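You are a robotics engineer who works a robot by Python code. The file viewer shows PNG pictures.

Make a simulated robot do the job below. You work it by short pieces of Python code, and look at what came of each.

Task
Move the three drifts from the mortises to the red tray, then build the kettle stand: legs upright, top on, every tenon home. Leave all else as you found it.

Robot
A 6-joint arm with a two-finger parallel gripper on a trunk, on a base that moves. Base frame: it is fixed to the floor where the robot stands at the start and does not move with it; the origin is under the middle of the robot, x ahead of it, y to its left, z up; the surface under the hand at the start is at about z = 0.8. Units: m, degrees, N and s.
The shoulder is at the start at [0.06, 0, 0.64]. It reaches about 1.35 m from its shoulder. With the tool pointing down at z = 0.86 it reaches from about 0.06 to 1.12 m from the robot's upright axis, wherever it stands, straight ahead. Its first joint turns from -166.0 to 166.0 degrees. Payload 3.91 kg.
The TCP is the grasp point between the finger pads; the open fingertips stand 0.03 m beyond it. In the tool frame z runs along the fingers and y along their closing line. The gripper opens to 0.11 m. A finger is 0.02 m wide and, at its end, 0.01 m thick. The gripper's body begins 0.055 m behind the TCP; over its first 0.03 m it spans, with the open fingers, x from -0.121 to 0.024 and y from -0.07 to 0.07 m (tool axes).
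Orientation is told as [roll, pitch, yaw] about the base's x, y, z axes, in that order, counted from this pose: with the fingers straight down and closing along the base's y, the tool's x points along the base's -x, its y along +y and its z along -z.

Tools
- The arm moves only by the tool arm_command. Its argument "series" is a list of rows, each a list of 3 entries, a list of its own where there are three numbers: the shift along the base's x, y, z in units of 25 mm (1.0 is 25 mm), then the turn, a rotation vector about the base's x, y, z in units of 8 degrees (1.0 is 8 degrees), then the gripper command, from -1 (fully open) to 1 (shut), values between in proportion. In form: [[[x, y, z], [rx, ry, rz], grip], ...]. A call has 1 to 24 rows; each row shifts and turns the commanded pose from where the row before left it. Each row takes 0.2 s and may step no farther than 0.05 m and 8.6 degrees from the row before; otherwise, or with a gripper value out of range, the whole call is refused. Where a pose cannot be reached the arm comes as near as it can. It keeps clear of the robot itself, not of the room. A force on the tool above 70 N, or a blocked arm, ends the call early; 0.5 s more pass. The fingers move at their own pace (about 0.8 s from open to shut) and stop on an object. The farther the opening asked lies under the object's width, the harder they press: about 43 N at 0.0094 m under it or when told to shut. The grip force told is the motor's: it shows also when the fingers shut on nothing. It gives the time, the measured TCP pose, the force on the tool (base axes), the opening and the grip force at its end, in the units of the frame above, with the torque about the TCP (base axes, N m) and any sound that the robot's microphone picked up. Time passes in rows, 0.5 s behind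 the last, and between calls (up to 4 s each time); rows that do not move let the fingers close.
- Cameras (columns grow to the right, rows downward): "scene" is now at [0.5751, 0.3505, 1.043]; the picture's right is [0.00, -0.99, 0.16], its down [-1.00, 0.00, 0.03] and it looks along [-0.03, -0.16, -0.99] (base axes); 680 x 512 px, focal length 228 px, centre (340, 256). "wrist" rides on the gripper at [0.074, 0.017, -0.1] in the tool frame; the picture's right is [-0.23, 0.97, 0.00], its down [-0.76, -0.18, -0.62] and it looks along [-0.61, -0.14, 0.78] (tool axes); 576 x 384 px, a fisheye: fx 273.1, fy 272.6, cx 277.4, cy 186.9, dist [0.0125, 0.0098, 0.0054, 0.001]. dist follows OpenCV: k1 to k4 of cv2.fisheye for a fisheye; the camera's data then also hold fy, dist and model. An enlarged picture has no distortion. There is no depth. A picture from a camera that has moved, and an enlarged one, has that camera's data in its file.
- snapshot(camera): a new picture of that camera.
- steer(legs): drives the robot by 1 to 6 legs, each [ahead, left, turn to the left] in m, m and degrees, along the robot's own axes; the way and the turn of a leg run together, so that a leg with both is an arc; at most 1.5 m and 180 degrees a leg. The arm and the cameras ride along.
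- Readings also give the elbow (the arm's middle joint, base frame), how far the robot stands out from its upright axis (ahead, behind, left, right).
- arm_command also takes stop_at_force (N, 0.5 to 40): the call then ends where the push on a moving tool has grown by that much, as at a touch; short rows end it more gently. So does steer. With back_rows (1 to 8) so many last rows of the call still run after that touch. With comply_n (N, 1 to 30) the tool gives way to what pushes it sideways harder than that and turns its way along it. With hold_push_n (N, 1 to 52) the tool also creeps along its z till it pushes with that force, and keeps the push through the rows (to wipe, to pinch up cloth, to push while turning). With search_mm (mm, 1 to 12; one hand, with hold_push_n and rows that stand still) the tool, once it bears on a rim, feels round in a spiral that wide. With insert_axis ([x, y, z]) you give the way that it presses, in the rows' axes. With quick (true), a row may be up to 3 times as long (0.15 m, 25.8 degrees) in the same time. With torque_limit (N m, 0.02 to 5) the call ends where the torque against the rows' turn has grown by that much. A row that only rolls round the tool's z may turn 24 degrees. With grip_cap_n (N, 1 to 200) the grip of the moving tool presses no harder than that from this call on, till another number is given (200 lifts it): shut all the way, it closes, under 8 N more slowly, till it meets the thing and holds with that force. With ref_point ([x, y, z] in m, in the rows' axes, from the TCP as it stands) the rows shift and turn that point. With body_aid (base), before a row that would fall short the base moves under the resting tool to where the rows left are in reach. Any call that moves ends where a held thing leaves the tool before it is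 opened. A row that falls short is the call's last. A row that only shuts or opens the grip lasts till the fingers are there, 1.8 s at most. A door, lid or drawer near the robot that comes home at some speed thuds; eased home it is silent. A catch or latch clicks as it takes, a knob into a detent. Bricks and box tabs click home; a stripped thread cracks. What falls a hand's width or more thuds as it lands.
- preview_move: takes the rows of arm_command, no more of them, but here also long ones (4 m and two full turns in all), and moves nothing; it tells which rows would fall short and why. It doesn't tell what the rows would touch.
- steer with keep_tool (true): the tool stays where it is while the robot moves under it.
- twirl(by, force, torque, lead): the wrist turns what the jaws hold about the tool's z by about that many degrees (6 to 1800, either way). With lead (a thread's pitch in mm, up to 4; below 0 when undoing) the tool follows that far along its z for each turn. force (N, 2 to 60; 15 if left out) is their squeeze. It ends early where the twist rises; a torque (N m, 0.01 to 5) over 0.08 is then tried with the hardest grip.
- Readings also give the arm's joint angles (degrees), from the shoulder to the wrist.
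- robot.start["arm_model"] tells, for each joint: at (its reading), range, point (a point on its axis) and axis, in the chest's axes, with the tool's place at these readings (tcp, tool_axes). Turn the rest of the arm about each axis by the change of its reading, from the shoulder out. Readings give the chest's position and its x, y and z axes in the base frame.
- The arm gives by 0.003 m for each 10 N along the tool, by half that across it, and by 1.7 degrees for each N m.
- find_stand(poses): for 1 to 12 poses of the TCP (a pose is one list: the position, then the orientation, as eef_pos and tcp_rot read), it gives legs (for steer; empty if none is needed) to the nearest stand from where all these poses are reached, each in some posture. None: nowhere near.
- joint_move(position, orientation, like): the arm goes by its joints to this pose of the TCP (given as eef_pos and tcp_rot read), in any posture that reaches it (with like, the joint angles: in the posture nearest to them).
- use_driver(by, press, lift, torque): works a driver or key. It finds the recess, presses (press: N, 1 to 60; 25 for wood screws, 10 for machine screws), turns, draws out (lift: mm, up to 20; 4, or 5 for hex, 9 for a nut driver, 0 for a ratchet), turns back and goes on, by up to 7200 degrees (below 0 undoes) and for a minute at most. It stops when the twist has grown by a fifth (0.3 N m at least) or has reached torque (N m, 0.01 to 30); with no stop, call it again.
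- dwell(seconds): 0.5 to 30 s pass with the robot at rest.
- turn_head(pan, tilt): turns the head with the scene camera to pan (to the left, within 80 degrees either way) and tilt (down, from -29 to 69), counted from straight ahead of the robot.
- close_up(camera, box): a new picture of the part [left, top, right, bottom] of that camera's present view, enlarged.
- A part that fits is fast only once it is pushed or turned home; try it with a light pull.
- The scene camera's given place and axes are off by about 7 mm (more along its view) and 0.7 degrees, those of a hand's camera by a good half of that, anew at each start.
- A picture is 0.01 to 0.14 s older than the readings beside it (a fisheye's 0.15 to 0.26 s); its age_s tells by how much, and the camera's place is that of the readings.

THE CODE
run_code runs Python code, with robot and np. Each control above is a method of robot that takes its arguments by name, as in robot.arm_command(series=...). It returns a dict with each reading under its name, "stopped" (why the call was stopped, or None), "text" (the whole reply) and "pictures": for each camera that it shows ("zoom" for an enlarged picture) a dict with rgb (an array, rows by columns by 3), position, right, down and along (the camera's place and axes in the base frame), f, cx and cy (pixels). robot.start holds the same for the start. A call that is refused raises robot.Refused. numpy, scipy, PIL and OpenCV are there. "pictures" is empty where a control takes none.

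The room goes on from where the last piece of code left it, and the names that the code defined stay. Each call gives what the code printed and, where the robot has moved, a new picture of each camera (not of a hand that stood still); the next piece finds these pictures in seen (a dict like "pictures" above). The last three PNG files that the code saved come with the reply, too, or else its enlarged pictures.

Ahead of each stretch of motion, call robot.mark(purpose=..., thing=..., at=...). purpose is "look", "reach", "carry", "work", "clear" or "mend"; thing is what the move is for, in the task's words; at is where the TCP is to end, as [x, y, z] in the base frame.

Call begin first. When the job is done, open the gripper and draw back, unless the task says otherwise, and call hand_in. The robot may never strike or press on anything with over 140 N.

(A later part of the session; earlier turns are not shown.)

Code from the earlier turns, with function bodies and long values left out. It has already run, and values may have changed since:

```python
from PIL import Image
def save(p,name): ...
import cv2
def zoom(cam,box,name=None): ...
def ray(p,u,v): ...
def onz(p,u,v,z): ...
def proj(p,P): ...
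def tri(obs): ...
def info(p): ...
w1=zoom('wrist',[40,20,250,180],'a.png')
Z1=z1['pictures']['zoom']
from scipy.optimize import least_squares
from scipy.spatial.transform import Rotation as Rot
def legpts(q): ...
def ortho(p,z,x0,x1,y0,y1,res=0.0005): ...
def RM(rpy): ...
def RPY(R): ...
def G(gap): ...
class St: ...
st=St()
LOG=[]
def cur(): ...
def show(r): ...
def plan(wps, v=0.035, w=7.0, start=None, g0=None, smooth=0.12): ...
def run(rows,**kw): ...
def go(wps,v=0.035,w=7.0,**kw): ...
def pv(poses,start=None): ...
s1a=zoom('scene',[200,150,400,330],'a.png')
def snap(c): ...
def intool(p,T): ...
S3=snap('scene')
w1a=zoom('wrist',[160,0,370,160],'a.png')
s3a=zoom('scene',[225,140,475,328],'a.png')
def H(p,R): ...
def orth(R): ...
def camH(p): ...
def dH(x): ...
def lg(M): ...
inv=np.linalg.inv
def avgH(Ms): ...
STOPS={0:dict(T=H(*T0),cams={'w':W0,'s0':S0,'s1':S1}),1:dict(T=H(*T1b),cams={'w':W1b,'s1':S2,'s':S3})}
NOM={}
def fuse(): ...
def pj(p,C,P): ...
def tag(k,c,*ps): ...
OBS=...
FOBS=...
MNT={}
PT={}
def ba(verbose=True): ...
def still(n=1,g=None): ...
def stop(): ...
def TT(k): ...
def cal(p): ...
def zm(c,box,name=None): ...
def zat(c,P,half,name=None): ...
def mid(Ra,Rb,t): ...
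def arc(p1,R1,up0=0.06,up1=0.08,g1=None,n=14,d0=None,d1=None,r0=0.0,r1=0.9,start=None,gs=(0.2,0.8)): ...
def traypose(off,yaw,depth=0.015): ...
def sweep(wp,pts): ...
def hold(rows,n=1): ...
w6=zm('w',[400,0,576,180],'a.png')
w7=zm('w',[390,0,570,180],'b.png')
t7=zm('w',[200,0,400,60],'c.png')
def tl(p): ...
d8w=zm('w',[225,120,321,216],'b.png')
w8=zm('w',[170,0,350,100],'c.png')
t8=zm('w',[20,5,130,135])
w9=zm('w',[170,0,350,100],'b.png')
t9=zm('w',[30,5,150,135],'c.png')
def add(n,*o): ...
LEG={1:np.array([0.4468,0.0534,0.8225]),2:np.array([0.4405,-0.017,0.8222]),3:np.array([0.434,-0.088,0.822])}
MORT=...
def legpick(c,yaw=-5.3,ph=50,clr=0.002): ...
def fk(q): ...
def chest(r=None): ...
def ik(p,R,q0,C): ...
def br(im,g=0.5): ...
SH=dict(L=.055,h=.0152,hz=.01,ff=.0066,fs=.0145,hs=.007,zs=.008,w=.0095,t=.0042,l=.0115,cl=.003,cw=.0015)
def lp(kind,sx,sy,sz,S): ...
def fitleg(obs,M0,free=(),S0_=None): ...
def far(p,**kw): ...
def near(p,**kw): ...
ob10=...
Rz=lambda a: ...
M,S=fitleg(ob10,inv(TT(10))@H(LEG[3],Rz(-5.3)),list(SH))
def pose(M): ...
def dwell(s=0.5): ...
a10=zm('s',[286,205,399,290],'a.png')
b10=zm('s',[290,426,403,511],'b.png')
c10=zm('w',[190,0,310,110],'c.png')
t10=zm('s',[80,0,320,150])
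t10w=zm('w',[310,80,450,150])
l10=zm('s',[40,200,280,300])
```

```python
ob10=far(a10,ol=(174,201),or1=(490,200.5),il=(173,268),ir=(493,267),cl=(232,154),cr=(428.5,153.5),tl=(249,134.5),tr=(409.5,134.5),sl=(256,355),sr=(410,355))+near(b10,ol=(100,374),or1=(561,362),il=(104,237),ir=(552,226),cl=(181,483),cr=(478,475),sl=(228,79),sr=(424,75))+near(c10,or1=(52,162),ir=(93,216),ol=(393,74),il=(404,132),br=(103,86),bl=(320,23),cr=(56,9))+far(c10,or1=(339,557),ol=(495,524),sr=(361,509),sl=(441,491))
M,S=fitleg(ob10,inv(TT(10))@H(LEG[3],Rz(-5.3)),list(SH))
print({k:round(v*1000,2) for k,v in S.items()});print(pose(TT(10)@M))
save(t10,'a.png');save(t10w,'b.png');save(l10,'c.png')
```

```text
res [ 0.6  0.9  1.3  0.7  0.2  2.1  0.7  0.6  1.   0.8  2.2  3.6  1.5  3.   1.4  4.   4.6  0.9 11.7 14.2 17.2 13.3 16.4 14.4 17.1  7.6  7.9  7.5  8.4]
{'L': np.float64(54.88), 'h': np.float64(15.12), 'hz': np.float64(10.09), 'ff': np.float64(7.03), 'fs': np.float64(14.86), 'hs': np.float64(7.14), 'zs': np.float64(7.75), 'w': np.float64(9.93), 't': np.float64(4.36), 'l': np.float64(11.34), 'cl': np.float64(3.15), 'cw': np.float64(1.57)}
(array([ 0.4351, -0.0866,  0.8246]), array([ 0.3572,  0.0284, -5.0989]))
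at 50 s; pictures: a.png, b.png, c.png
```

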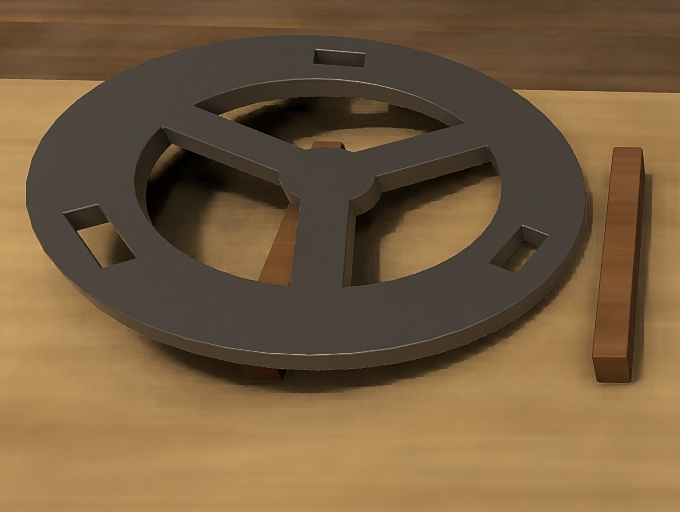

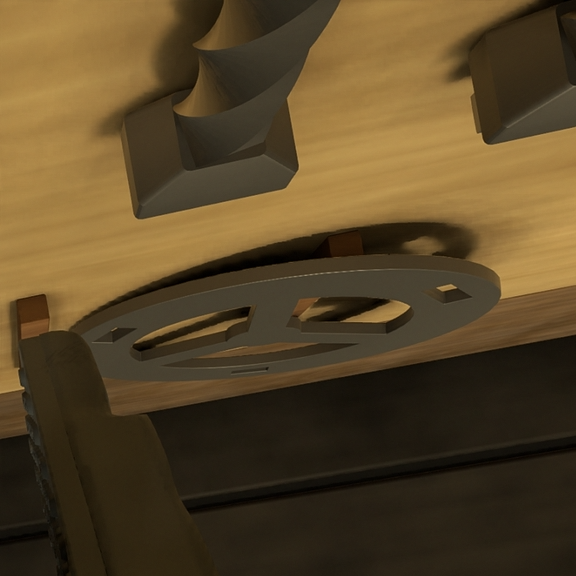

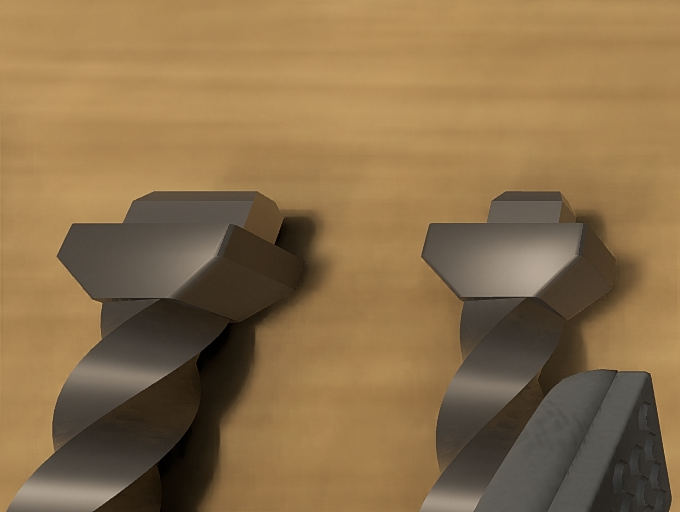

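```python
add('L3fr',(a10,490,200.5),(c10,339,557));add('L3fl',(a10,174,201),(c10,495,524));add('L3nr',(b10,561,362),(c10,52,162));add('L3nl',(b10,100,374),(c10,393,74))
add('L3nri',(b10,552,226),(c10,93,216));add('L3nli',(b10,104,237),(c10,404,132));add('L3ncr',(b10,478,475),(c10,56,9))
add('L1fr',(l10,230,224));add('L2fr',(l10,580,223.5),(t10w,138,219));add('L1fl',(l10,73,223.5));add('L2fl',(l10,430,223.5),(t10w,287,188));add('L1fr',(t10w,488,144))
add('tC_o+',(t10,61,212));add('tC_i+',(t10,99,204));add('tC_i-',(t10,136,259));add('tC_o-',(t10,102,268))
add('tB_i+',(t10,523,225));add('tB_o+',(t10,549,235));add('tB_o-',(t10,515,273));add('tB_i-',(t10,488,262))
add('tA_o+',(t10,314,49));add('tA_o-',(t10,366,53));add('tA_i-',(t10,364,68));add('tA_i+',(t10,312,64))
for k,ps in{6:[w6],7:[w7,t7],8:[w8,d8w,t8],9:[w9,t9]}.items():
    for p in ps: p['stale']=True
def ba(verbose=True):
    fuse();ob=[(n,)+o for n,v in OBS.items() for o in v]
    key=lambda p:(p['k'],bool(p.get('stale')))
    ks=sorted(set(key(o[1]) for o in ob));cs=sorted(NOM);ns=list(OBS)
    ki=np.array([ks.index(key(o[1])) for o in ob]);ci=np.array([cs.index(o[1]['c']) for o in ob]);ni=np.array([ns.index(o[0]) for o in ob])
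    uv=np.array([[(u-p['cx'])/p['f'],(v-p['cy'])/p['f']] for n,p,u,v in ob]);ff=np.array([min(o[1]['f'],900) for o in ob])
    F=np.array([STOPS[k]['F'] for k,_ in ks]);N=np.array([NOM[c] for c in cs]);a,b=6*len(ks),6*len(ks)+6*len(cs)
    def dHs(x):
        x=x.reshape(-1,6);M=np.tile(np.eye(4),(len(x),1,1));M[:,:3,:3]=Rot.from_rotvec(x[:,3:]).as_matrix();M[:,:3,3]=x[:,:3];return M
    sg=np.concatenate([np.r_[[.002 if s else .0006]*3,[.0012]*3] for k,s in ks])
    def res(x,det=False):
        T=F@dHs(x[:a]);M=N@dHs(x[a:b]);f=x[b:b+3];P=x[b+3:].reshape(-1,3);C=T[ki]@M[ci]
        q=np.einsum('nji,nj->ni',C[:,:3,:3],P[ni]-C[:,:3,3]);e=(q[:,:2]/q[:,2:]-uv)*ff[:,None]
        fe=[(pj(p,M[cs.index(p['c'])],np.array([sx*f[0],sy*(g/2+f[1]),f[2]]))[0]-(u,v))/2 for p,sx,sy,g,u,v in FOBS]
        if det: return T,M,f,P,e,fe
        E=dict(zip(cs,x[a:b].reshape(-1,6)));r=[e.ravel(),x[:a]/sg]+fe
        for c in cs: r.append(E[c]/np.r_[[.003]*3,[.006]*3] if c=='w' else E[c]/np.r_[[.006]*3,[.01]*3] if c=='s' else (E[c]-E['s'])/np.r_[[.001]*3,[.002]*3])
        r.append((f-[.0097,.001,.03])/[.002,.001,.0007]);return np.concatenate(r)
    o=least_squares(res,np.r_[np.zeros(b),[.0097,.001,.03],np.concatenate([tri(OBS[n])[0] for n in ns])],x_scale=0.001,loss='soft_l1',f_scale=2,max_nfev=60)
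    T,M,f,P,e,fe=res(o.x,True);MNT.update(zip(cs,M));PT.update(zip(ns,P))
    for i,(k,s) in enumerate(ks):
        STOPS[k]['Bs' if s else 'B']=T[i]
        if verbose: print('stop',k,s,(T[i]-F[i])[:3,3]*1000,np.degrees(o.x[6*i+3:6*i+6]))
    if verbose:
        for i,n in enumerate(ns): print(n,P[i],np.round(np.hypot(*e[ni==i].T),1))
        for i,c in enumerate(cs): E=o.x[a+6*i:a+6*i+6];print(c,E[:3]*1000,np.degrees(E[3:]))
        print('finger',f,np.round(np.hypot(*np.array(fe).T),1))
ba()
M,S=fitleg(ob10,inv(TT(10))@H(LEG[3],Rz(-5.3)),list(SH))
print({k:round(v*1000,2) for k,v in S.items()});print(pose(TT(10)@M))
```

```text
stop 0 False [-0.2962 -0.0146  0.5061] [0.0753 0.0314 0.0106]
stop 1 False [-0.0157  0.5892  0.6132] [-0.056   0.0096 -0.0083]
stop 3 False [ 0.0051 -0.4901 -0.2102] [-0.0036  0.0073  0.0068]
stop 6 True [-0.1532 -0.2038  0.4828] [ 0.0233 -0.0335 -0.0247]
stop 7 False [ 1.0167 -0.2941  0.1903] [0.0063 0.0163 0.0048]
stop 7 True [ 0.862  -0.8282 -1.0431] [-0.0135  0.0133  0.0705]
stop 8 True [-1.0544  1.4389  2.6141] [-0.0054  0.0281  0.0324]
stop 9 False [ 0.0006 -0.2253 -0.4007] [ 0.0084 -0.0218 -0.1285]
stop 9 True [-0.5043 -0.2539 -1.6385] [0.0492 0.0023 0.0371]
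stop 10 False [-0.6825  0.4494 -0.6929] [-0.045  -0.0159 -0.0312]
dA [0.5251 0.1977 0.9068] [0.6 0.4 1.2 2.3]
dB [0.4229 0.1499 0.9065] [0.3 0.9 0.5 2.  0.6 0.6]
dC [0.4329 0.2625 0.9068] [0.3 1.2 0.3 3.7 2.5]
C_o+ [0.4434 0.2724 0.8467] [1.9 4.3 1.9 1.2 2.4 0.8]
C_o- [0.4187 0.2614 0.8469] [1.8 1.4 1.4 0.3]
C_i- [0.4229 0.2524 0.8471] [1.6 1.6 0.4]
C_i+ [0.4472 0.2639 0.8475] [0.5 0.7 0.3 0.3]
B_i+ [0.4345 0.1484 0.8468] [0.7 1.8 0.4 0.6 2.6 0.8]
B_i- [0.4167 0.1605 0.846 ] [2.3 1.1 1.8 2.5 0.6 1. ]
A_o+ [0.5304 0.2058 0.8471] [0.1 0.5 2.4 2.  0.6]
A_i+ [0.5209 0.2065 0.8468] [0.3 0.6 1.1 0.2]
A_i- [0.5193 0.1901 0.8468] [1.9 1.1 0.7]
matNR [ 0.3265 -0.1259  0.8135] [0.5 0.5 0.2]
matFR [ 0.7431 -0.1619  0.8141] [0.5 1.1 2.6 0.6 1.3 0.5]
L1fl [0.5033 0.0643 0.8336] [0.4 1.3 1.3 1.2]
L1fr [0.5005 0.0337 0.8338] [0.6 0.  0.8 0.2 0.2 0.9 0.9 0.9]
L1nl [0.3937 0.074  0.8337] [0.3 0.1 0.3 0.4]
L1nr [0.3911 0.0437 0.8341] [0.5 0.7 0.4 0.2 0.7 1.6 0.7]
bat [ 0.5977 -0.0707  0.8223] [1.2 0.7 1.5 1.2]
L2fl [ 0.4971 -0.0055  0.8336] [0.8 0.1 1.6 0.7 1.2 2.2]
L2fr [ 0.4942 -0.0359  0.8339] [1.1 0.9 0.5 0.4 0.7 1.4 0.5 0.5]
L2nl [0.3875 0.0041 0.8335] [0.4 0.4 1.  0.3]
L2nr [ 0.385  -0.0263  0.8339] [0.6 0.4 0.2 0.2 0.7]
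L3fr [ 0.4879 -0.1059  0.8338] [1.2 0.8 0.2 1.1 2.2]
L3nr [ 0.3783 -0.0963  0.8336] [0.8 0.6 0.9 0.2 0.1]
L1nb [0.3939 0.0745 0.8147] [0.2 0.3 0.9 1. ]
B_o- [0.4108 0.1526 0.8462] [0.2 0.5 3.6]
tC_o+ [0.6506 0.0842 0.8352] [2.8 1.2 2.2 0.7 2.3 0.7]
tC_i+ [0.6557 0.0767 0.834 ] [1.1 1.  1.  0.7 1.  0.4]
tC_i- [0.6338 0.0627 0.8322] [2.2 0.8 1.7 0.5 0.4 0.8]
tC_o- [0.629  0.07   0.8329] [0.3 0.4 1.1 0.3 0.7 0.4]
tB_i+ [ 0.6609 -0.0396  0.8208] [0.2 0.4 1.2 1.4 0.5]
tB_o+ [ 0.6573 -0.0475  0.8197] [1.1 0.7 0.2 0.4 0.2]
tB_o- [ 0.6377 -0.0375  0.821 ] [0.7 0.9 0.6 1.5 0.6]
tB_i- [ 0.6416 -0.0297  0.8221] [1.9 1.2 1.3 0.2 0.3]
tA_o+ [0.7472 0.0319 0.83  ] [0.2 0.4 0.2]
tA_o- [0.7487 0.0154 0.8278] [0.7 1.7 0.7]
tA_i- [0.7396 0.0153 0.8276] [0.6 1.1 0.1]
tA_i+ [0.7381 0.0316 0.8298] [0.7 1.5 0.4]
L3fl [ 0.4907 -0.0757  0.8338] [1.  1.9]
L3nl [ 0.3812 -0.066   0.8341] [1.2 1.2]
L3nri [ 0.3854 -0.0968  0.8339] [1.1 1.2]
L3nli [ 0.3881 -0.0667  0.834 ] [0.  0.1]
L3ncr [ 0.3707 -0.0903  0.8282] [1.4 1.2]
s [-3.324  6.284  7.878] [-0.0054  0.7607  0.284 ]
s0 [-4.8168  6.0567  8.218 ] [0.0431 0.6854 0.093 ]
s1 [-4.9162  5.7901  8.2464] [-0.1166  0.6425  0.1155]
w [ 2.3158  1.0936 -1.2439] [-0.159   0.0977 -0.3839]
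finger [0.0095 0.0008 0.0297] [0.5 0.9 1.2 1.8 2.7 2.7 2.5]
res [0.5 0.4 1.3 1.  0.  1.8 0.6 0.5 1.7 0.9 0.9 1.1 0.3 0.7 0.4 1.5 2.4 0.4 3.3 2.4 3.4 0.2 3.2 0.7 2.  3.2 3.  2.1 3.4]
{'L': np.float64(55.01), 'h': np.float64(15.18), 'hz': np.float64(10.07), 'ff': np.float64(7.07), 'fs': np.float64(14.91), 'hs': np.float64(7.1), 'zs': np.float64(7.73), 'w': np.float64(9.96), 't': np.float64(4.4), 'l': np.float64(11.32), 'cl': np.float64(3.18), 'cw': np.float64(1.6)}
(array([ 0.4345, -0.086 ,  0.8238]), array([ 0.2889,  0.0379, -5.1052]))
at 50 s; pictures: none, as the robot has not moved
```

```python
SH.update(S);LEG[3]=(TT(10)@M)[:3,3]
for i in(1,2): LEG[i]=np.mean([PT['L%d%s'%(i,c)] for c in('fl','fr','nl','nr')],0)-[0,0,0.01]
p3,R3=legpick(LEG[3],-5.1);print(p3)
def here(): T=TT(st.k);return T[:3,3].copy(),T[:3,:3].copy()
robot.mark(purpose='reach',thing='leg',at=list(p3))
rows=plan([(p3,R3,G(0.04))],v=0.014,start=here())
r=run(hold(rows,2));stop()
```

```text
[ 0.4192 -0.0846  0.8425]
{'time_s': 51.6, 'stopped': None, 'eef_pos': [0.4191, -0.0852, 0.8437], 'tcp_rot': [0.0, -49.9, -5.3], 'contact_force': [0.6, -0.5, -0.2], 'wrist_torque': [-0.01, -0.01, 0.0], 'finger_gap': 0.0405, 'grasp_force': 0.0, 'joint angles': [-9.8, -25.9, 0.0, 144.0, -42.5, 17.1, 51.1]}
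  > mean force: [-0.05, -0.13, -0.15]
  > joints allow a turn about the tool's z of: [120.0, -220.0]
stop 11 [ 0.4196 -0.0849  0.8435] [ -0.0133 -49.9677  -5.3052]
at 52 s; pictures: scene, wrist
```

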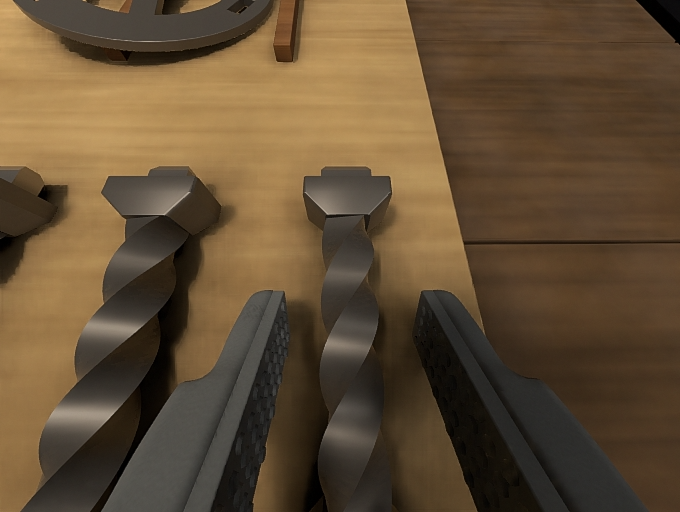

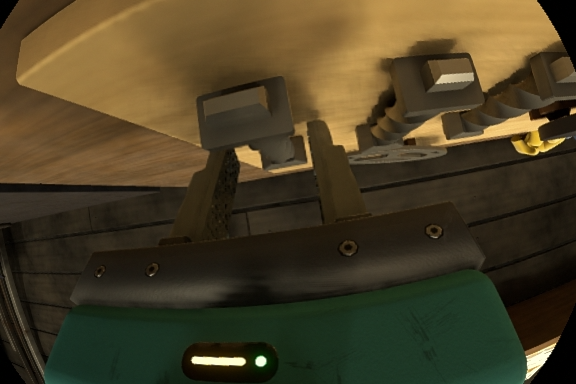

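```python
r=run([[[0,0,-0.0015/0.025],[0,0,0],G(0.034)]]+still(4,1.0));stop()
a=zm('s',[292,150,405,235],'a.png');c=zm('w',[185,65,315,185],'c.png')
```

```text
{'time_s': 52.8, 'stopped': None, 'eef_pos': [0.4197, -0.0845, 0.8443], 'tcp_rot': [0.2, -50.0, -5.5], 'contact_force': [0.9, -1.2, 3.6], 'wrist_torque': [0.08, -0.02, 0.03], 'finger_gap': 0.0162, 'grasp_force': 42.5, 'joint angles': [-9.7, -25.9, 0.0, 144.1, -42.4, 17.0, 51.1]}
  > mean force: [1.87, -1.52, 3.32]
  > joints allow a turn about the tool's z of: [120.0, -220.0]
stop 12 [ 0.4196 -0.0846  0.8434] [  0.1903 -49.9941  -5.4763]
at 53 s; pictures: scene, wrist, a.png, c.png
```

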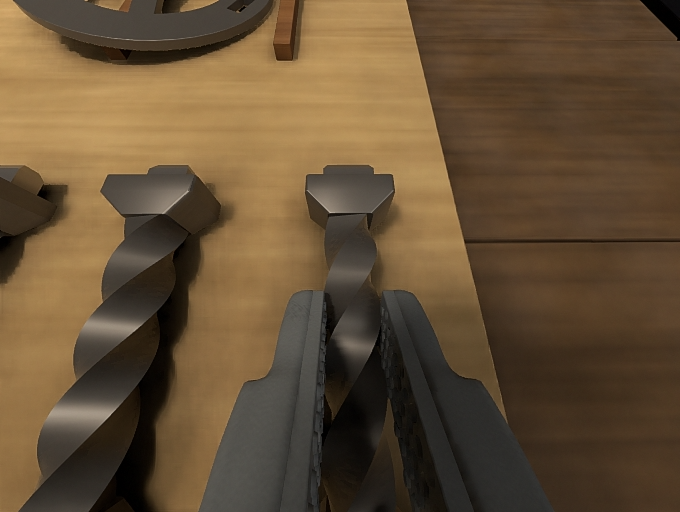

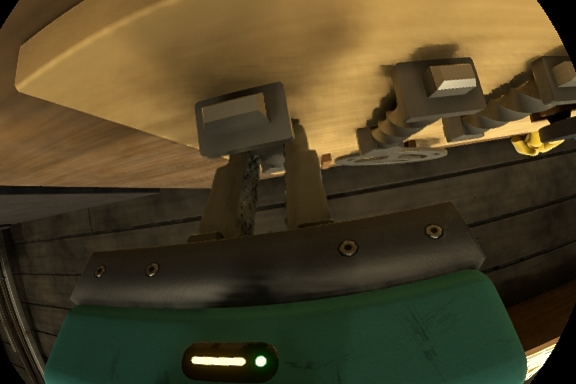

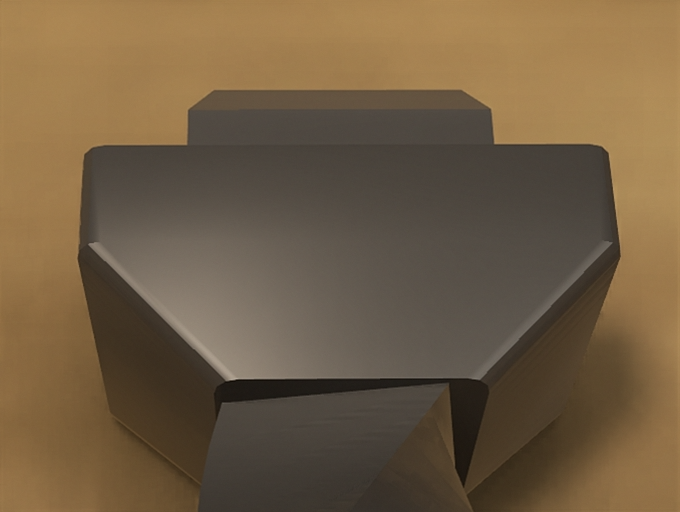

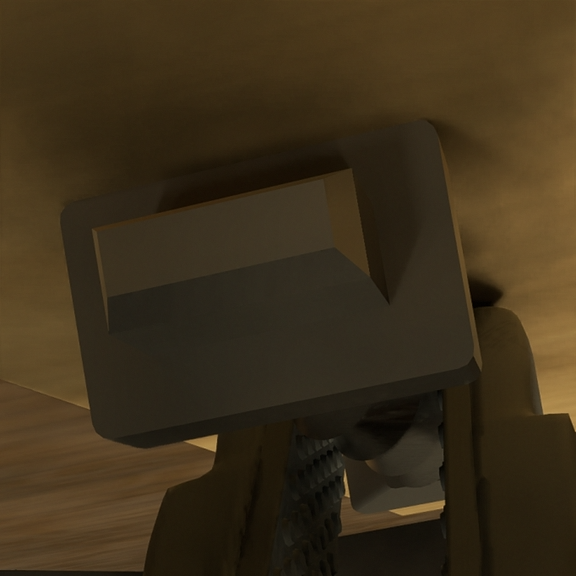

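```python
ob=far(a,ol=(95,145),or1=(599,144.5),il=(93,243),ir=(608,241),cl=(188,109),cr=(491,109),tl=(214,90),tr=(462,90),sl=(231,379),sr=(477,378))+near(c,tl=(335,247),tr=(108,297),tl_=(324,180),tr_=(98,232),cl_=(351,168),cr_=(92,229),bl=(389,303),br=(109,333))
Mh,_=fitleg(ob[:-1],inv(TT(12))@H(LEG[3],Rz(-5.1)));print(pose(TT(12)@Mh))
MORT['B']=(np.array([0.4227,0.1503,0.8466]),54.5)
def upright(c,yaw,gap):
    f=Rz(yaw)[:,0];X=np.array([0,0,-1.]);return H(np.array(c)+[0,0,SH['L']+SH['l']+gap],np.c_[X,np.cross(f,X),f])
Th=upright(*MORT['B'],0.011)@inv(Mh);print(Th[:3,3],RPY(Th[:3,:3]))
wp=arc(Th[:3,3],Th[:3,:3],up0=0.15,up1=0.06,r0=0.08,r1=0.92,start=here())
tip=(Mh@[0.0665,0,0,1])[:3];sweep(wp,[tip,MNT['w'][:3,3]])
rows=plan(wp,v=0.025,w=6,start=here());t=robot.preview_move(series=rows[:24])['text'];print(len(rows),t)
assert 'every row' in t
robot.mark(purpose='carry',thing='leg',at=list(Th[:3,3]-[0,0,0.022]))
r=run(rows);dwell();stop()
```

```text
res [ 1.1  0.4  2.9  2.7  2.4  0.7  2.   1.4  1.4  1.5  9.7  9.6  3.1  3.3  1.8  3.  10.1]
(array([ 0.435 , -0.0874,  0.8253]), array([ 0.0847,  0.2325, -5.2714]))
[0.432  0.1657 0.9395] [-0.0762 39.7732 54.4133]
[ 0.4198 -0.081   0.8734] [ 0.5014 -0.0898  0.855 ] [ 0.2977 -0.0505  0.8828]
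[ 0.4203 -0.0708  0.8991] [ 0.5008 -0.0773  0.8756] [ 0.298  -0.0444  0.9159]
[ 0.4211 -0.0551  0.9208] [ 0.499  -0.0584  0.8894] [ 0.2998 -0.0345  0.9489]
[ 0.4221 -0.035   0.9385] [ 0.4957 -0.0352  0.8979] [ 0.3039 -0.0206  0.9805]
[ 0.4233 -0.0116  0.9526] [ 0.4904 -0.0094  0.902 ] [ 0.3112 -0.0029  1.0099]
[0.4245 0.0139 0.9631] [0.483  0.0176 0.9028] [0.3217 0.0182 1.0362]
[0.4258 0.0405 0.9702] [0.4739 0.0442 0.9013] [0.3354 0.0423 1.0583]
[0.4272 0.0672 0.9741] [0.4637 0.0693 0.8984] [0.3514 0.0685 1.0751]
[0.4284 0.0927 0.975 ] [0.4531 0.092  0.8946] [0.3685 0.0958 1.086 ]
[0.4296 0.1161 0.973 ] [0.443  0.1115 0.8901] [0.3854 0.1225 1.091 ]
[0.4306 0.1362 0.9682] [0.4341 0.1275 0.8847] [0.4007 0.1469 1.0904]
[0.4314 0.1518 0.961 ] [0.427  0.1392 0.878 ] [0.4132 0.167  1.085 ]
[0.4319 0.1621 0.9514] [0.4225 0.1467 0.8692] [0.4215 0.1805 1.0758]
[0.432  0.1657 0.9395] [0.4227 0.1503 0.8574] [0.4217 0.1841 1.064 ]
21 every row is in reach
{'time_s': 58.1, 'stopped': None, 'eef_pos': [0.431, 0.1675, 0.9375], 'tcp_rot': [0.2, 39.9, 54.6], 'contact_force': [-1.1, 0.4, -2.8], 'wrist_torque': [0.03, -0.05, -0.01], 'finger_gap': 0.0161, 'grasp_force': 43.2, 'joint angles': [-36.7, 7.1, 0.0, 100.8, -12.0, 110.0, -18.0]}
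  > joints allow a turn about the tool's z of: [160.0, -120.0]
{'time_s': 58.6, 'stopped': None, 'eef_pos': [0.4312, 0.1649, 0.9381], 'tcp_rot': [0.2, 39.9, 54.6], 'contact_force': [1.0, 0.4, -1.8], 'wrist_torque': [0.02, -0.02, -0.01], 'finger_gap': 0.0161, 'grasp_force': 42.5, 'joint angles': [-36.7, 7.0, 0.0, 100.8, -12.0, 110.0, -18.1]}
  > mean force: [0.22, 0.34, -2.71]
stop 13 [0.4314 0.1657 0.938 ] [ 0.1288 39.8781 54.6169]
at 59 s; pictures: scene, wrist
```

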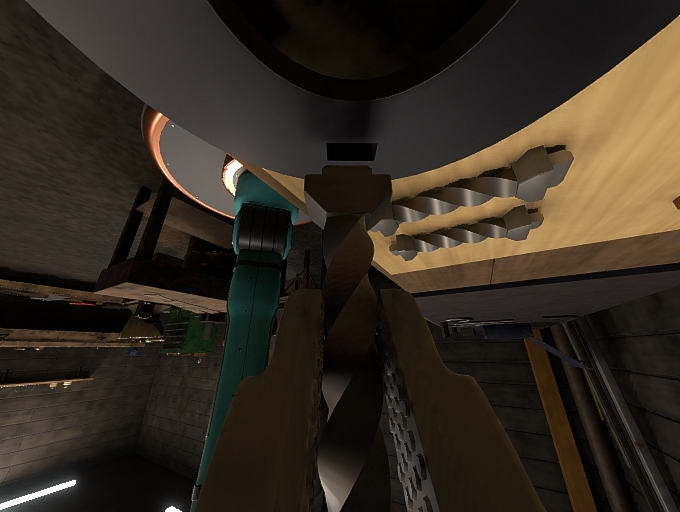

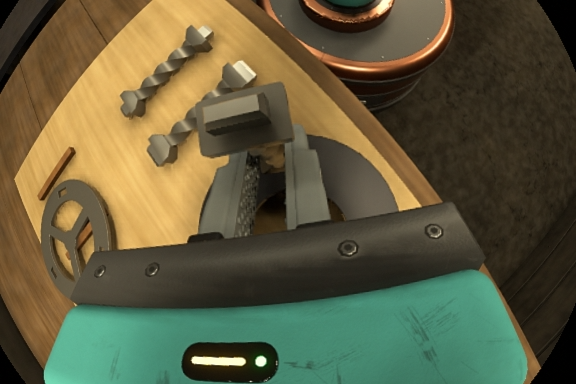

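```python
for k,s in STOPS.items():
    if 's' in s['cams']:
        e=lg(inv(NOM['s'])@NOM['w']@inv(camH(s['cams']['w']))@camH(s['cams']['s']));print(k,(e[:3]*1000).round(1),np.degrees(e[3:]).round(2))
print([r['head pan, tilt'] for r in LOG])
def savb(p,name,g=0.55): Image.fromarray(br(p['rgb'],g)).save(name)
a13=zm('s',[292,135,405,220]);savb(a13,'a.png');c13=zm('w',[185,65,315,185]);savb(c13,'c.png',0.7);f13=zm('s',[295,275,408,360]);savb(f13,'b.png')
```

```text
1 [-0.2  0.8 -1.1] [ 0.02  0.08 -0.01]
2 [-0.5  0.6  1.2] [ 0.03 -0.   -0.05]
3 [-0.8 -0.3  0.5] [ 0.04  0.07 -0.07]
4 [-1.1  0.6  0.2] [-0.02 -0.05 -0.03]
5 [ 0.4 -0.7 -1. ] [-0.05  0.01  0.08]
6 [-1.2  0.1  0.1] [0.   0.05 0.01]
7 [0.4 0.7 0.4] [-0.06 -0.03  0.02]
8 [0.2 0.4 1.3] [-0.04  0.02  0.  ]
9 [0.2 0.6 0.4] [ 0.01 -0.01 -0.04]
10 [ 0.7 -0.9 -1.1] [ 0.07 -0.01  0.02]
11 [ 1.  -1.2 -0.1] [-0.03 -0.01  0.  ]
12 [ 0.9 -1.2 -0.1] [-0.02 -0.01  0.  ]
13 [ 0.4  1.1 -0.3] [ 0.06 -0.04  0.02]
[[-35.0, 20.0], [0.0, 27.9], [0.0, 27.9], [0.0, 27.9], [0.0, 27.9], [0.0, 27.9], [0.0, 27.9], [0.0, 27.9], [0.0, 27.9], [0.0, 27.9], [0.0, 27.9], [0.0, 27.9], [0.0, 27.9], [0.0, 27.9], [0.0, 27.9], [0.0, 27.9], [0.0, 27.9], [0.0, 27.9], [0.0, 27.9], [0.0, 27.9], [0.0, 27.9], [0.0, 27.9], [0.0, 27.9]]
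at 59 s; pictures: a.png, c.png, b.png
```

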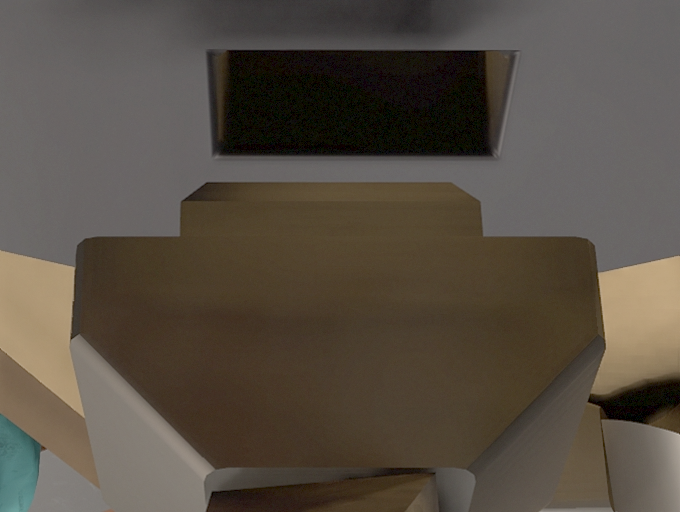

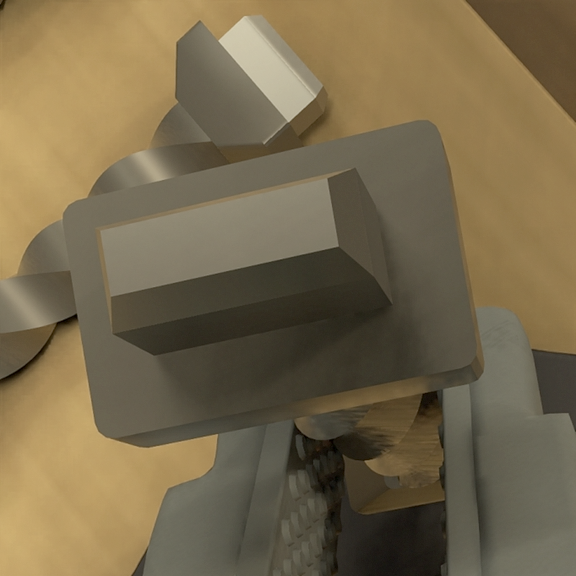

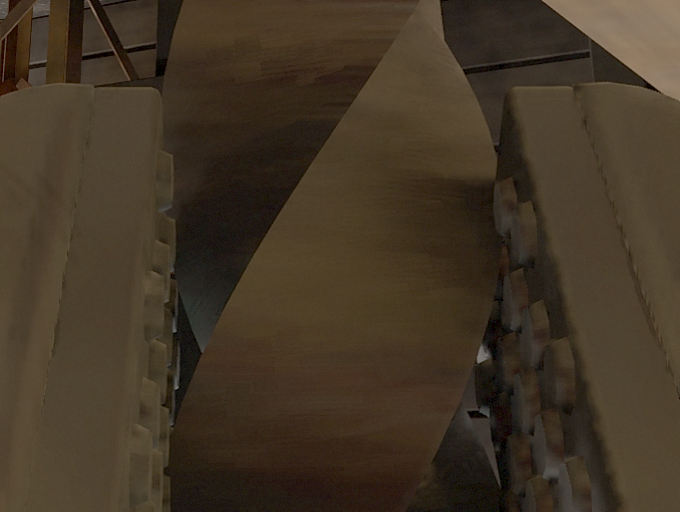

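```python
ims=[]
for k in(1,3,7,9,10,12,13):
    im=br(STOPS[k]['cams']['s']['rgb'],0.6)[278:302,245:455];im=cv2.resize(im,None,fx=6,fy=6,interpolation=cv2.INTER_CUBIC);cv2.putText(im,str(k),(5,25),0,0.8,(255,255,255),2);ims.append(im)
    print(k,STOPS[k].get('gap'))
Image.fromarray(np.vstack(ims)).save('a.png')
```

```text
1 None
3 0.0126
7 0.0128
9 0.0123
10 0.0498
12 0.0162
13 0.0161
at 59 s; pictures: a.png
```

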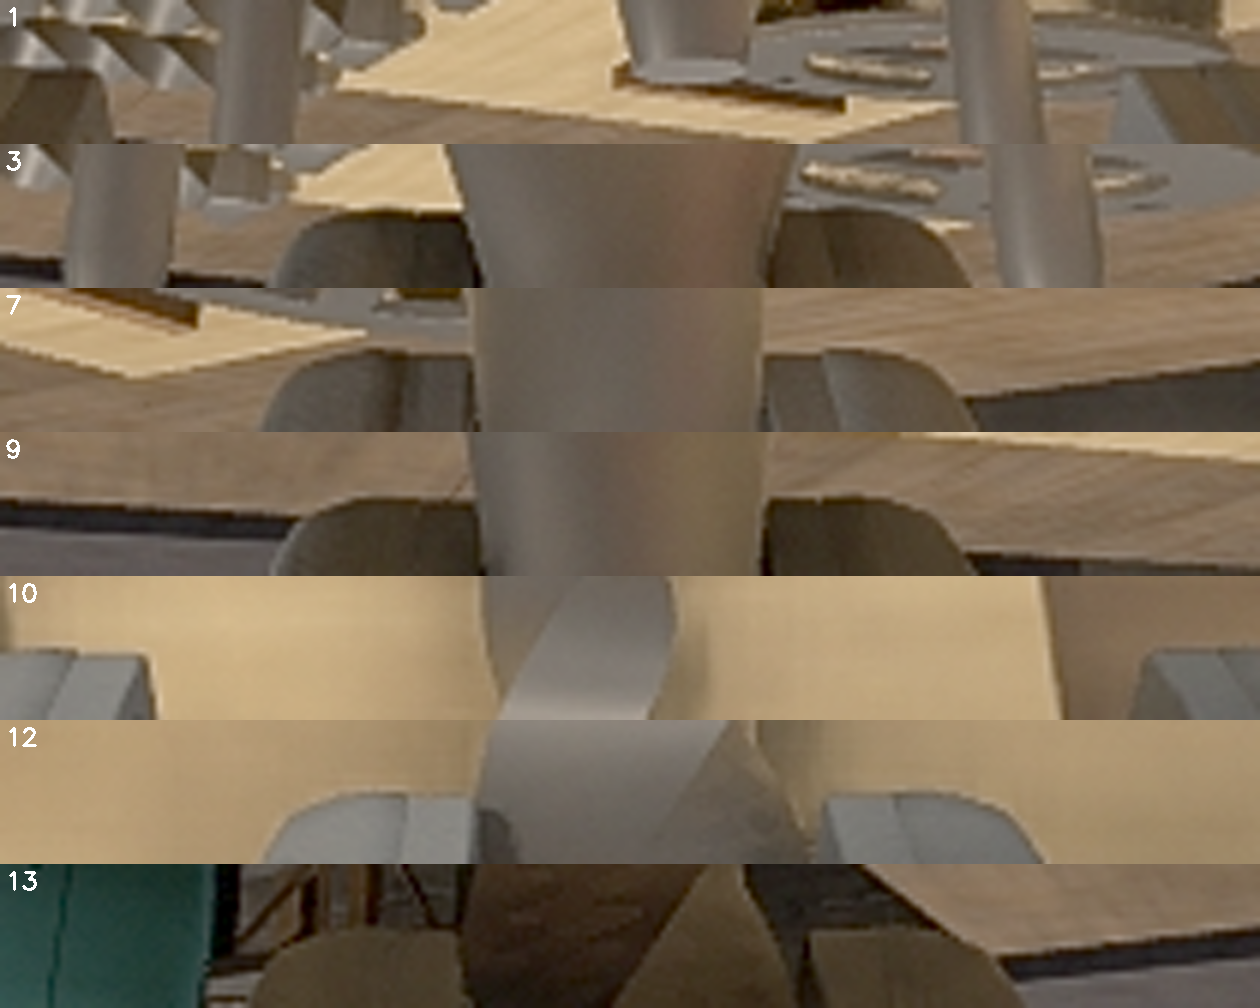

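```python
def piv(P,rv): R=Rot.from_rotvec(rv).as_matrix();P=np.array(P,float);return H(P-R@P,R)
FT={1:(610,68,.0513),3:(619,66,.0126),7:(613.5,64,.0128),9:(616.5,67,.0123),10:(647.5,77,.0498),12:(651,76,.0162),13:(633,65,.0161)}
FT={k:(245+(u+.5)/6-.5,278+(v+.5)/6-.5,g) for k,(u,v,g) in FT.items()}
def ftip(Ms,g): return pj(S3,Ms,np.array([[-.0095,g/2+.0008,.0297],[-.0095,-g/2-.0008,.0297]])).mean(0)
def play(x,mode):
    if mode=='pan': return piv([0,0,-0.133],[x[0],0,0])@piv([-0.088,0,-0.126],[0,x[1],0])
    if mode=='slide': return H([x[1]*.1,x[0]*.1,0],np.eye(3))
    if mode=='none': return np.eye(4)
def headplay(k,mode):
    b=np.array(FT[1][:2])-ftip(MNT['s'],FT[1][2])
    o=least_squares(lambda x:ftip(play(x,mode)@MNT['s'],FT[k][2])+b-FT[k][:2],[0,0],x_scale=0.001);return play(o.x,mode)
import inspect
PLAY={}
def ba(verbose=True):
    fuse();ob=[(n,)+o for n,v in OBS.items() for o in v]
    key=lambda p:(p['k'],bool(p.get('stale')))
    ks=sorted(set(key(o[1]) for o in ob));cs=sorted(NOM);ns=list(OBS)
    ki=np.array([ks.index(key(o[1])) for o in ob]);ci=np.array([cs.index(o[1]['c']) for o in ob]);ni=np.array([ns.index(o[0]) for o in ob])
    PL=np.array([PLAY.get(o[1]['k'],np.eye(4)) if o[1]['c']=='s' else np.eye(4) for o in ob])
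    uv=np.array([[(u-p['cx'])/p['f'],(v-p['cy'])/p['f']] for n,p,u,v in ob]);ff=np.array([min(o[1]['f'],900) for o in ob])
    F=np.array([STOPS[k]['F'] for k,_ in ks]);N=np.array([NOM[c] for c in cs]);a,b=6*len(ks),6*len(ks)+6*len(cs)
    def dHs(x):
        x=x.reshape(-1,6);M=np.tile(np.eye(4),(len(x),1,1));M[:,:3,:3]=Rot.from_rotvec(x[:,3:]).as_matrix();M[:,:3,3]=x[:,:3];return M
    sg=np.concatenate([np.r_[[.002 if s else .0006]*3,[.0012]*3] for k,s in ks])
    def res(x,det=False):
        T=F@dHs(x[:a]);M=N@dHs(x[a:b]);f=x[b:b+3];P=x[b+3:].reshape(-1,3);C=T[ki]@PL@M[ci]
        q=np.einsum('nji,nj->ni',C[:,:3,:3],P[ni]-C[:,:3,3]);e=(q[:,:2]/q[:,2:]-uv)*ff[:,None]
        fe=[(pj(p,M[cs.index(p['c'])],np.array([sx*f[0],sy*(g/2+f[1]),f[2]]))[0]-(u,v))/2 for p,sx,sy,g,u,v in FOBS]
        if det: return T,M,f,P,e,fe
        E=dict(zip(cs,x[a:b].reshape(-1,6)));r=[e.ravel(),x[:a]/sg]+fe
        for c in cs: r.append(E[c]/np.r_[[.003]*3,[.006]*3] if c=='w' else E[c]/np.r_[[.006]*3,[.01]*3] if c=='s' else (E[c]-E['s'])/np.r_[[.0015]*3,[.005]*3])
        r.append((f-[.0097,.001,.03])/[.002,.001,.0007]);return np.concatenate(r)
    o=least_squares(res,np.r_[np.zeros(b),[.0097,.001,.03],np.concatenate([tri(OBS[n])[0] for n in ns])],x_scale=0.001,loss='soft_l1',f_scale=2,max_nfev=60)
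    T,M,f,P,e,fe=res(o.x,True);MNT.update(zip(cs,M));PT.update(zip(ns,P));print('cost',o.cost)
    for i,(k,s) in enumerate(ks):
        STOPS[k]['Bs' if s else 'B']=T[i]
        if verbose: print('stop',k,s,(T[i]-F[i])[:3,3]*1000,np.degrees(o.x[6*i+3:6*i+6]))
    if verbose>1:
        for i,n in enumerate(ns): print(n,P[i],np.round(np.hypot(*e[ni==i].T),1))
    if verbose:
        for i,c in enumerate(cs): E=o.x[a+6*i:a+6*i+6];print(c,E[:3]*1000,np.degrees(E[3:]))
        print('finger',f,np.round(np.hypot(*np.array(fe).T),1))
for mode in('none','pan','slide'):
    PLAY={k:headplay(k,mode) for k in FT};print(mode,lg(PLAY[10]));ba()
```

```text
none [0. 0. 0. 0. 0. 0.]
cost 142.30065923269075
stop 0 False [-0.3465 -0.0528  0.5859] [0.0952 0.0053 0.029 ]
stop 1 False [-0.0173  0.6578  0.7584] [-0.0618  0.0072 -0.0057]
stop 3 False [-0.0041 -0.5299 -0.2315] [-0.0041  0.0079  0.0059]
stop 6 True [-0.1873 -0.2065  0.6   ] [ 0.0219 -0.0364 -0.028 ]
stop 7 False [ 0.9794 -0.273   0.1693] [0.0063 0.0159 0.0045]
stop 7 True [ 0.8596 -0.7944 -0.8687] [-0.0123  0.0112  0.0715]
stop 8 True [-1.0203  1.5513  2.8063] [-0.0076  0.0289  0.032 ]
stop 9 False [ 0.0112 -0.2404 -0.5278] [ 0.0012 -0.0201 -0.1387]
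stop 9 True [-0.4782 -0.1455 -1.4205] [ 0.0554 -0.0009  0.0418]
stop 10 False [-0.6487  0.48   -0.779 ] [-0.0612 -0.0007 -0.0463]
s [-3.3837  6.38    8.0153] [0.0257 0.7875 0.3174]
s0 [-4.9569  6.2142  8.3006] [0.0503 0.6484 0.0195]
s1 [-5.0231  5.7029  8.2427] [-0.1131  0.6226  0.049 ]
w [ 2.1702  1.1095 -0.8388] [-0.141   0.1067 -0.388 ]
finger [0.0095 0.0008 0.0299] [0.5 0.9 1.2 1.8 2.6 2.6 2.5]
pan [-0.0003  0.0015  0.0002 -0.0112 -0.0027  0.    ]
cost 128.67594201509615
stop 0 False [-0.5916 -0.3198 -0.061 ] [-0.0297  0.0171 -0.0295]
stop 1 False [-0.0537  0.5906  0.6256] [-0.0783  0.0123  0.0588]
stop 3 False [-0.1392 -0.4525 -0.7002] [-0.0079  0.0029  0.0069]
stop 6 True [0.6276 0.663  0.1846] [ 0.0355 -0.0253 -0.017 ]
stop 7 False [ 0.6293 -0.0245  0.0001] [0.0067 0.0096 0.0029]
stop 7 True [ 1.4426  0.3938 -1.41  ] [-0.0079  0.0194  0.0323]
stop 8 True [0.3381 1.2632 2.2088] [-0.0348  0.021   0.0168]
stop 9 False [-0.1051  0.2589  0.1645] [ 0.0394 -0.0303 -0.1044]
stop 9 True [ 0.7113 -0.4472 -2.2443] [ 0.0531  0.0016 -0.0297]
stop 10 False [-0.0625 -0.2031  0.1169] [ 0.078  -0.0231  0.0173]
s [-3.4652  6.3332  8.1961] [-0.1447  1.0539  0.1569]
s0 [-5.4472  6.6834  7.7799] [ 0.0569  0.8994 -0.0527]
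s1 [-5.1557  6.3575  7.426 ] [-0.0647  0.8573  0.0397]
w [ 3.6401  1.3195 -2.3893] [-0.1992  0.0093 -0.6039]
finger [0.0095 0.0007 0.0297] [1.  0.7 0.3 0.3 0.5 1.  1.8]
slide [-0.0006  0.0019  0.      0.      0.      0.    ]
cost 106.16526763042913
stop 0 False [-0.4477 -0.3984  0.1136] [ 0.01    0.0252 -0.0163]
stop 1 False [0.0816 0.6788 0.7279] [-0.0455  0.0101  0.0317]
stop 3 False [-0.0404 -0.4709 -0.6264] [-0.0059  0.0045  0.0066]
stop 6 True [0.5145 0.7393 0.6371] [ 0.0267 -0.0344 -0.0238]
stop 7 False [ 0.6967 -0.0619 -0.044 ] [0.0067 0.0107 0.003 ]
stop 7 True [ 1.3095  0.2148 -1.1048] [-0.0146  0.0097  0.0345]
stop 8 True [0.174 1.406 2.428] [-0.041   0.019   0.0161]
stop 9 False [-0.1263  0.223   0.1164] [ 0.056   0.0017 -0.0873]
stop 9 True [ 0.6241 -0.4506 -2.2697] [ 0.0269  0.0025 -0.0224]
stop 10 False [-0.4175 -0.0944 -0.199 ] [ 0.0145 -0.0464  0.0215]
s [-3.1254  6.4985  7.9012] [-0.078   0.8014  0.0391]
s0 [-5.5494  6.4198  7.6842] [ 0.0034  0.8175 -0.0076]
s1 [-5.1537  6.2315  7.3368] [-0.1248  0.7685  0.0487]
w [ 3.5964  1.3701 -2.0314] [-0.1718 -0.0044 -0.5078]
finger [0.0095 0.0007 0.0295] [1.  0.7 0.3 0.3 0.2 0.6 1.5]
at 59 s; pictures: none, as the robot has not moved
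```

```python
def mnt(p): return (PLAY.get(p['k'],np.eye(4)) if p['c']=='s' else np.eye(4))@MNT[p['c']]
def setC(p,C): q=dict(p);q['position']=C[:3,3];q['right'],q['down'],q['along']=C[:3,:3].T;return q
def cal(p): return setC(p,(STOPS[p['k']]['Bs'] if p.get('stale') else TT(p['k']))@mnt(p))
def tl(p): return setC(p,mnt(p))
M,S=fitleg(ob10,inv(TT(10))@H(LEG[3],Rz(-5.3)),list(SH));SH.update(S);print({k:round(float(v)*1000,2) for k,v in S.items()},pose(TT(10)@M))
ob13=far(a13,ol=(87,237),or1=(587,237),cl=(181,201),cr=(480,201),tl=(207,182),tr=(452,182),sl=(220,467),sr=(463,467))+near(c13,tl=(339,247),tr=(111,296),tl_=(328,179),tr_=(101,230),cl_=(356,168),cr_=(96,228),bl=(393,302),br=(156,355),cr=(113,333),cl=(374,277))
Mh,_=fitleg(ob13,Mh);print('leg',pose(TT(13)@Mh),'tip',TT(13)@Mh@[SH['L']+SH['l'],0,0,1])
for n in PT:
    if n[1]=='_': print(n,PT[n])
def mort(p,uvs,z):
    P=np.array([onz(cal(p),u,v,z) for u,v in uvs]);d=P[1]-P[0]+P[2]-P[3]
    print('z',z,'centre',P.mean(0),'size',np.linalg.norm(d)/2,np.linalg.norm(P[0]+P[1]-P[2]-P[3])/2,'yaw',np.degrees(np.arctan2(d[1],d[0]))+90);return P.mean(0)
for z in(0.8455,0.8465,0.8475): mort(a13,[(205,49),(522,50),(501,160),(212,159)],z)
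from scipy.ndimage import map_coordinates,gaussian_filter
def edges(p,P,Pn,rng=4,minc=25):
    # P model points, Pn a point a little to the bright side
    g=gaussian_filter(np.asarray(p['rgb'],float)[...,0],0.6);a=proj(p,P);n=proj(p,Pn)-a;n/=np.linalg.norm(n,axis=1)[:,None]
    s=np.arange(-rng-1,rng+1.01,0.125);q=a[:,None]+s[None,:,None]*n[:,None];v=map_coordinates(g,[q[...,1],q[...,0]],order=1,cval=np.nan)
    d=np.nan_to_num(v[:,16:]-v[:,:-16]);i=d.argmax(1);m=d.max(1)
    ok=(m>minc)&(i>0)&(i<d.shape[1]-1)&~np.isnan(v).any(1)&((P-p['position'])@p['along']>0.02)
    return a+s[8:-8][i][:,None]*n,n,ok
def ringfit(ps,c,ro,ri,free=False):
    th=np.radians(np.arange(0,360,1.));U=np.c_[np.cos(th),np.sin(th),0*th];x=np.r_[c,ro,ri]
    for rng in(6,3,2):
        D=[]
        for p in ps:
            for j,sg in((3,1),(4,-1)):
                P=x[:3]+x[j]*U;e,n,ok=edges(p,P,P+sg*0.001*U,rng);ok&=sg*np.sum((P-p['position'])*U,1)>0.003;D.append((p,j,U[ok],e[ok],n[ok]))
        def f(y): return np.concatenate([np.sum((proj(p,y[:3]+y[j]*u)-e)*n,1) for p,j,u,e,n in D if len(u)]+[(y[3:]-[ro,ri])/(0.003 if free else 1e-5)*0.3])
        o=least_squares(f,x,x_scale=0.001,loss='cauchy',f_scale=0.4);x=o.x
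    print('ring',x,[len(d[2]) for d in D],np.median(np.abs(o.fun)));return x
x=ringfit([cal(w1a),cal(s3a),cal(s1a),cal(Z1),cal(w1)],[0.4602,0.2037,0.8467],0.088,0.042,True);RO,RI=x[3:]
for k in(1,3,13): ringfit([cal(p) for c,p in STOPS[k]['cams'].items() if c in'ws'],x[:3],RO,RI)
```

```text
res [0.8 0.5 0.9 2.  0.5 0.9 0.2 0.2 2.5 0.3 0.8 0.6 0.9 0.2 0.9 1.  1.4 0.8 4.9 0.2 3.1 1.2 1.3 1.3 0.4 0.6 0.5 1.6 0.4]
{'L': 55.16, 'h': 15.24, 'hz': 10.06, 'ff': 7.1, 'fs': 15.0, 'hs': 7.11, 'zs': 7.8, 'w': 10.02, 't': 4.34, 'l': 11.35, 'cl': 3.15, 'cw': 1.63} (array([ 0.435 , -0.0852,  0.8243]), array([ 0.2995, -0.0463, -4.978 ]))
res [1.5 0.5 0.8 0.8 1.4 1.8 1.7 0.7 1.7 3.1 6.9 5.5 7.6 7.4 3.3 1.  1.8 1.7]
leg (array([0.4205, 0.1507, 0.9224]), array([ 166.2539,   89.5169, -139.0524])) tip [0.42   0.1503 0.8559 1.    ]
C_o+ [0.443  0.2725 0.8471]
C_o- [0.4185 0.2617 0.8477]
C_i- [0.4227 0.2526 0.8477]
C_i+ [0.4468 0.264  0.8478]
B_i+ [0.4345 0.1486 0.8474]
B_i- [0.4166 0.1607 0.8467]
A_o+ [0.5302 0.2061 0.8475]
A_i+ [0.5206 0.2068 0.8472]
A_i- [0.5192 0.1903 0.8472]
B_o- [0.4108 0.1529 0.847 ]
z 0.8455 centre [0.4218 0.1485 0.8455] size 0.022391053566245798 0.01020066060532817 yaw 54.77319484938926
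z 0.8465 centre [0.4223 0.1493 0.8465] size 0.02211402910563443 0.010074456963605372 yaw 54.77319484938927
z 0.8475 centre [0.4228 0.1501 0.8475] size 0.02183700464502304 0.009948253321882507 yaw 54.773194849389235
ring [0.4603 0.2039 0.8466 0.0857 0.0419] [236, 119, 140, 54, 201, 131, 169, 128, 174, 124] 0.34398498766167146
ring [0.4606 0.2033 0.8461 0.0857 0.0419] [172, 123, 153, 58] 0.2850301194175643
ring [0.4615 0.201  0.8441 0.0871 0.0428] [271, 79, 154, 67] 0.44404438599371676
ring [0.46   0.2026 0.8457 0.0857 0.0419] [113, 0, 86, 0] 0.24385850805889658
at 59 s; pictures: none, as the robot has not moved
```

```python
Tg=upright([0.4223,0.1493,0.8465],54.7,0.0015)@inv(Mh)
robot.mark(purpose='carry',thing='leg',at=list(Tg[:3,3]-[0,0,0.013]))
rows=plan([(Tg[:3,3],Tg[:3,:3],None)],v=0.004,start=here())
r=run(hold(rows,2));stop()
a14=zm('s',[292,135,405,220]);savb(a14,'a.png');f14=zm('s',[295,275,408,360]);savb(f14,'b.png')
```

```text
{'time_s': 59.9, 'stopped': None, 'eef_pos': [0.4343, 0.1649, 0.9318], 'tcp_rot': [0.0, 39.4, 54.7], 'contact_force': [0.7, 0.0, -2.3], 'wrist_torque': [0.01, -0.03, 0.0], 'finger_gap': 0.0161, 'grasp_force': 43.0, 'joint angles': [-36.4, 7.2, 0.0, 101.3, -12.0, 108.8, -18.2]}
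  > mean force: [-0.1, -0.14, -2.74]
  > joints allow a turn about the tool's z of: [160.0, -130.0]
stop 14 [0.434  0.1651 0.9308] [ 0.0546 39.3706 54.6553]
at 60 s; pictures: scene, wrist, a.png, b.png
```

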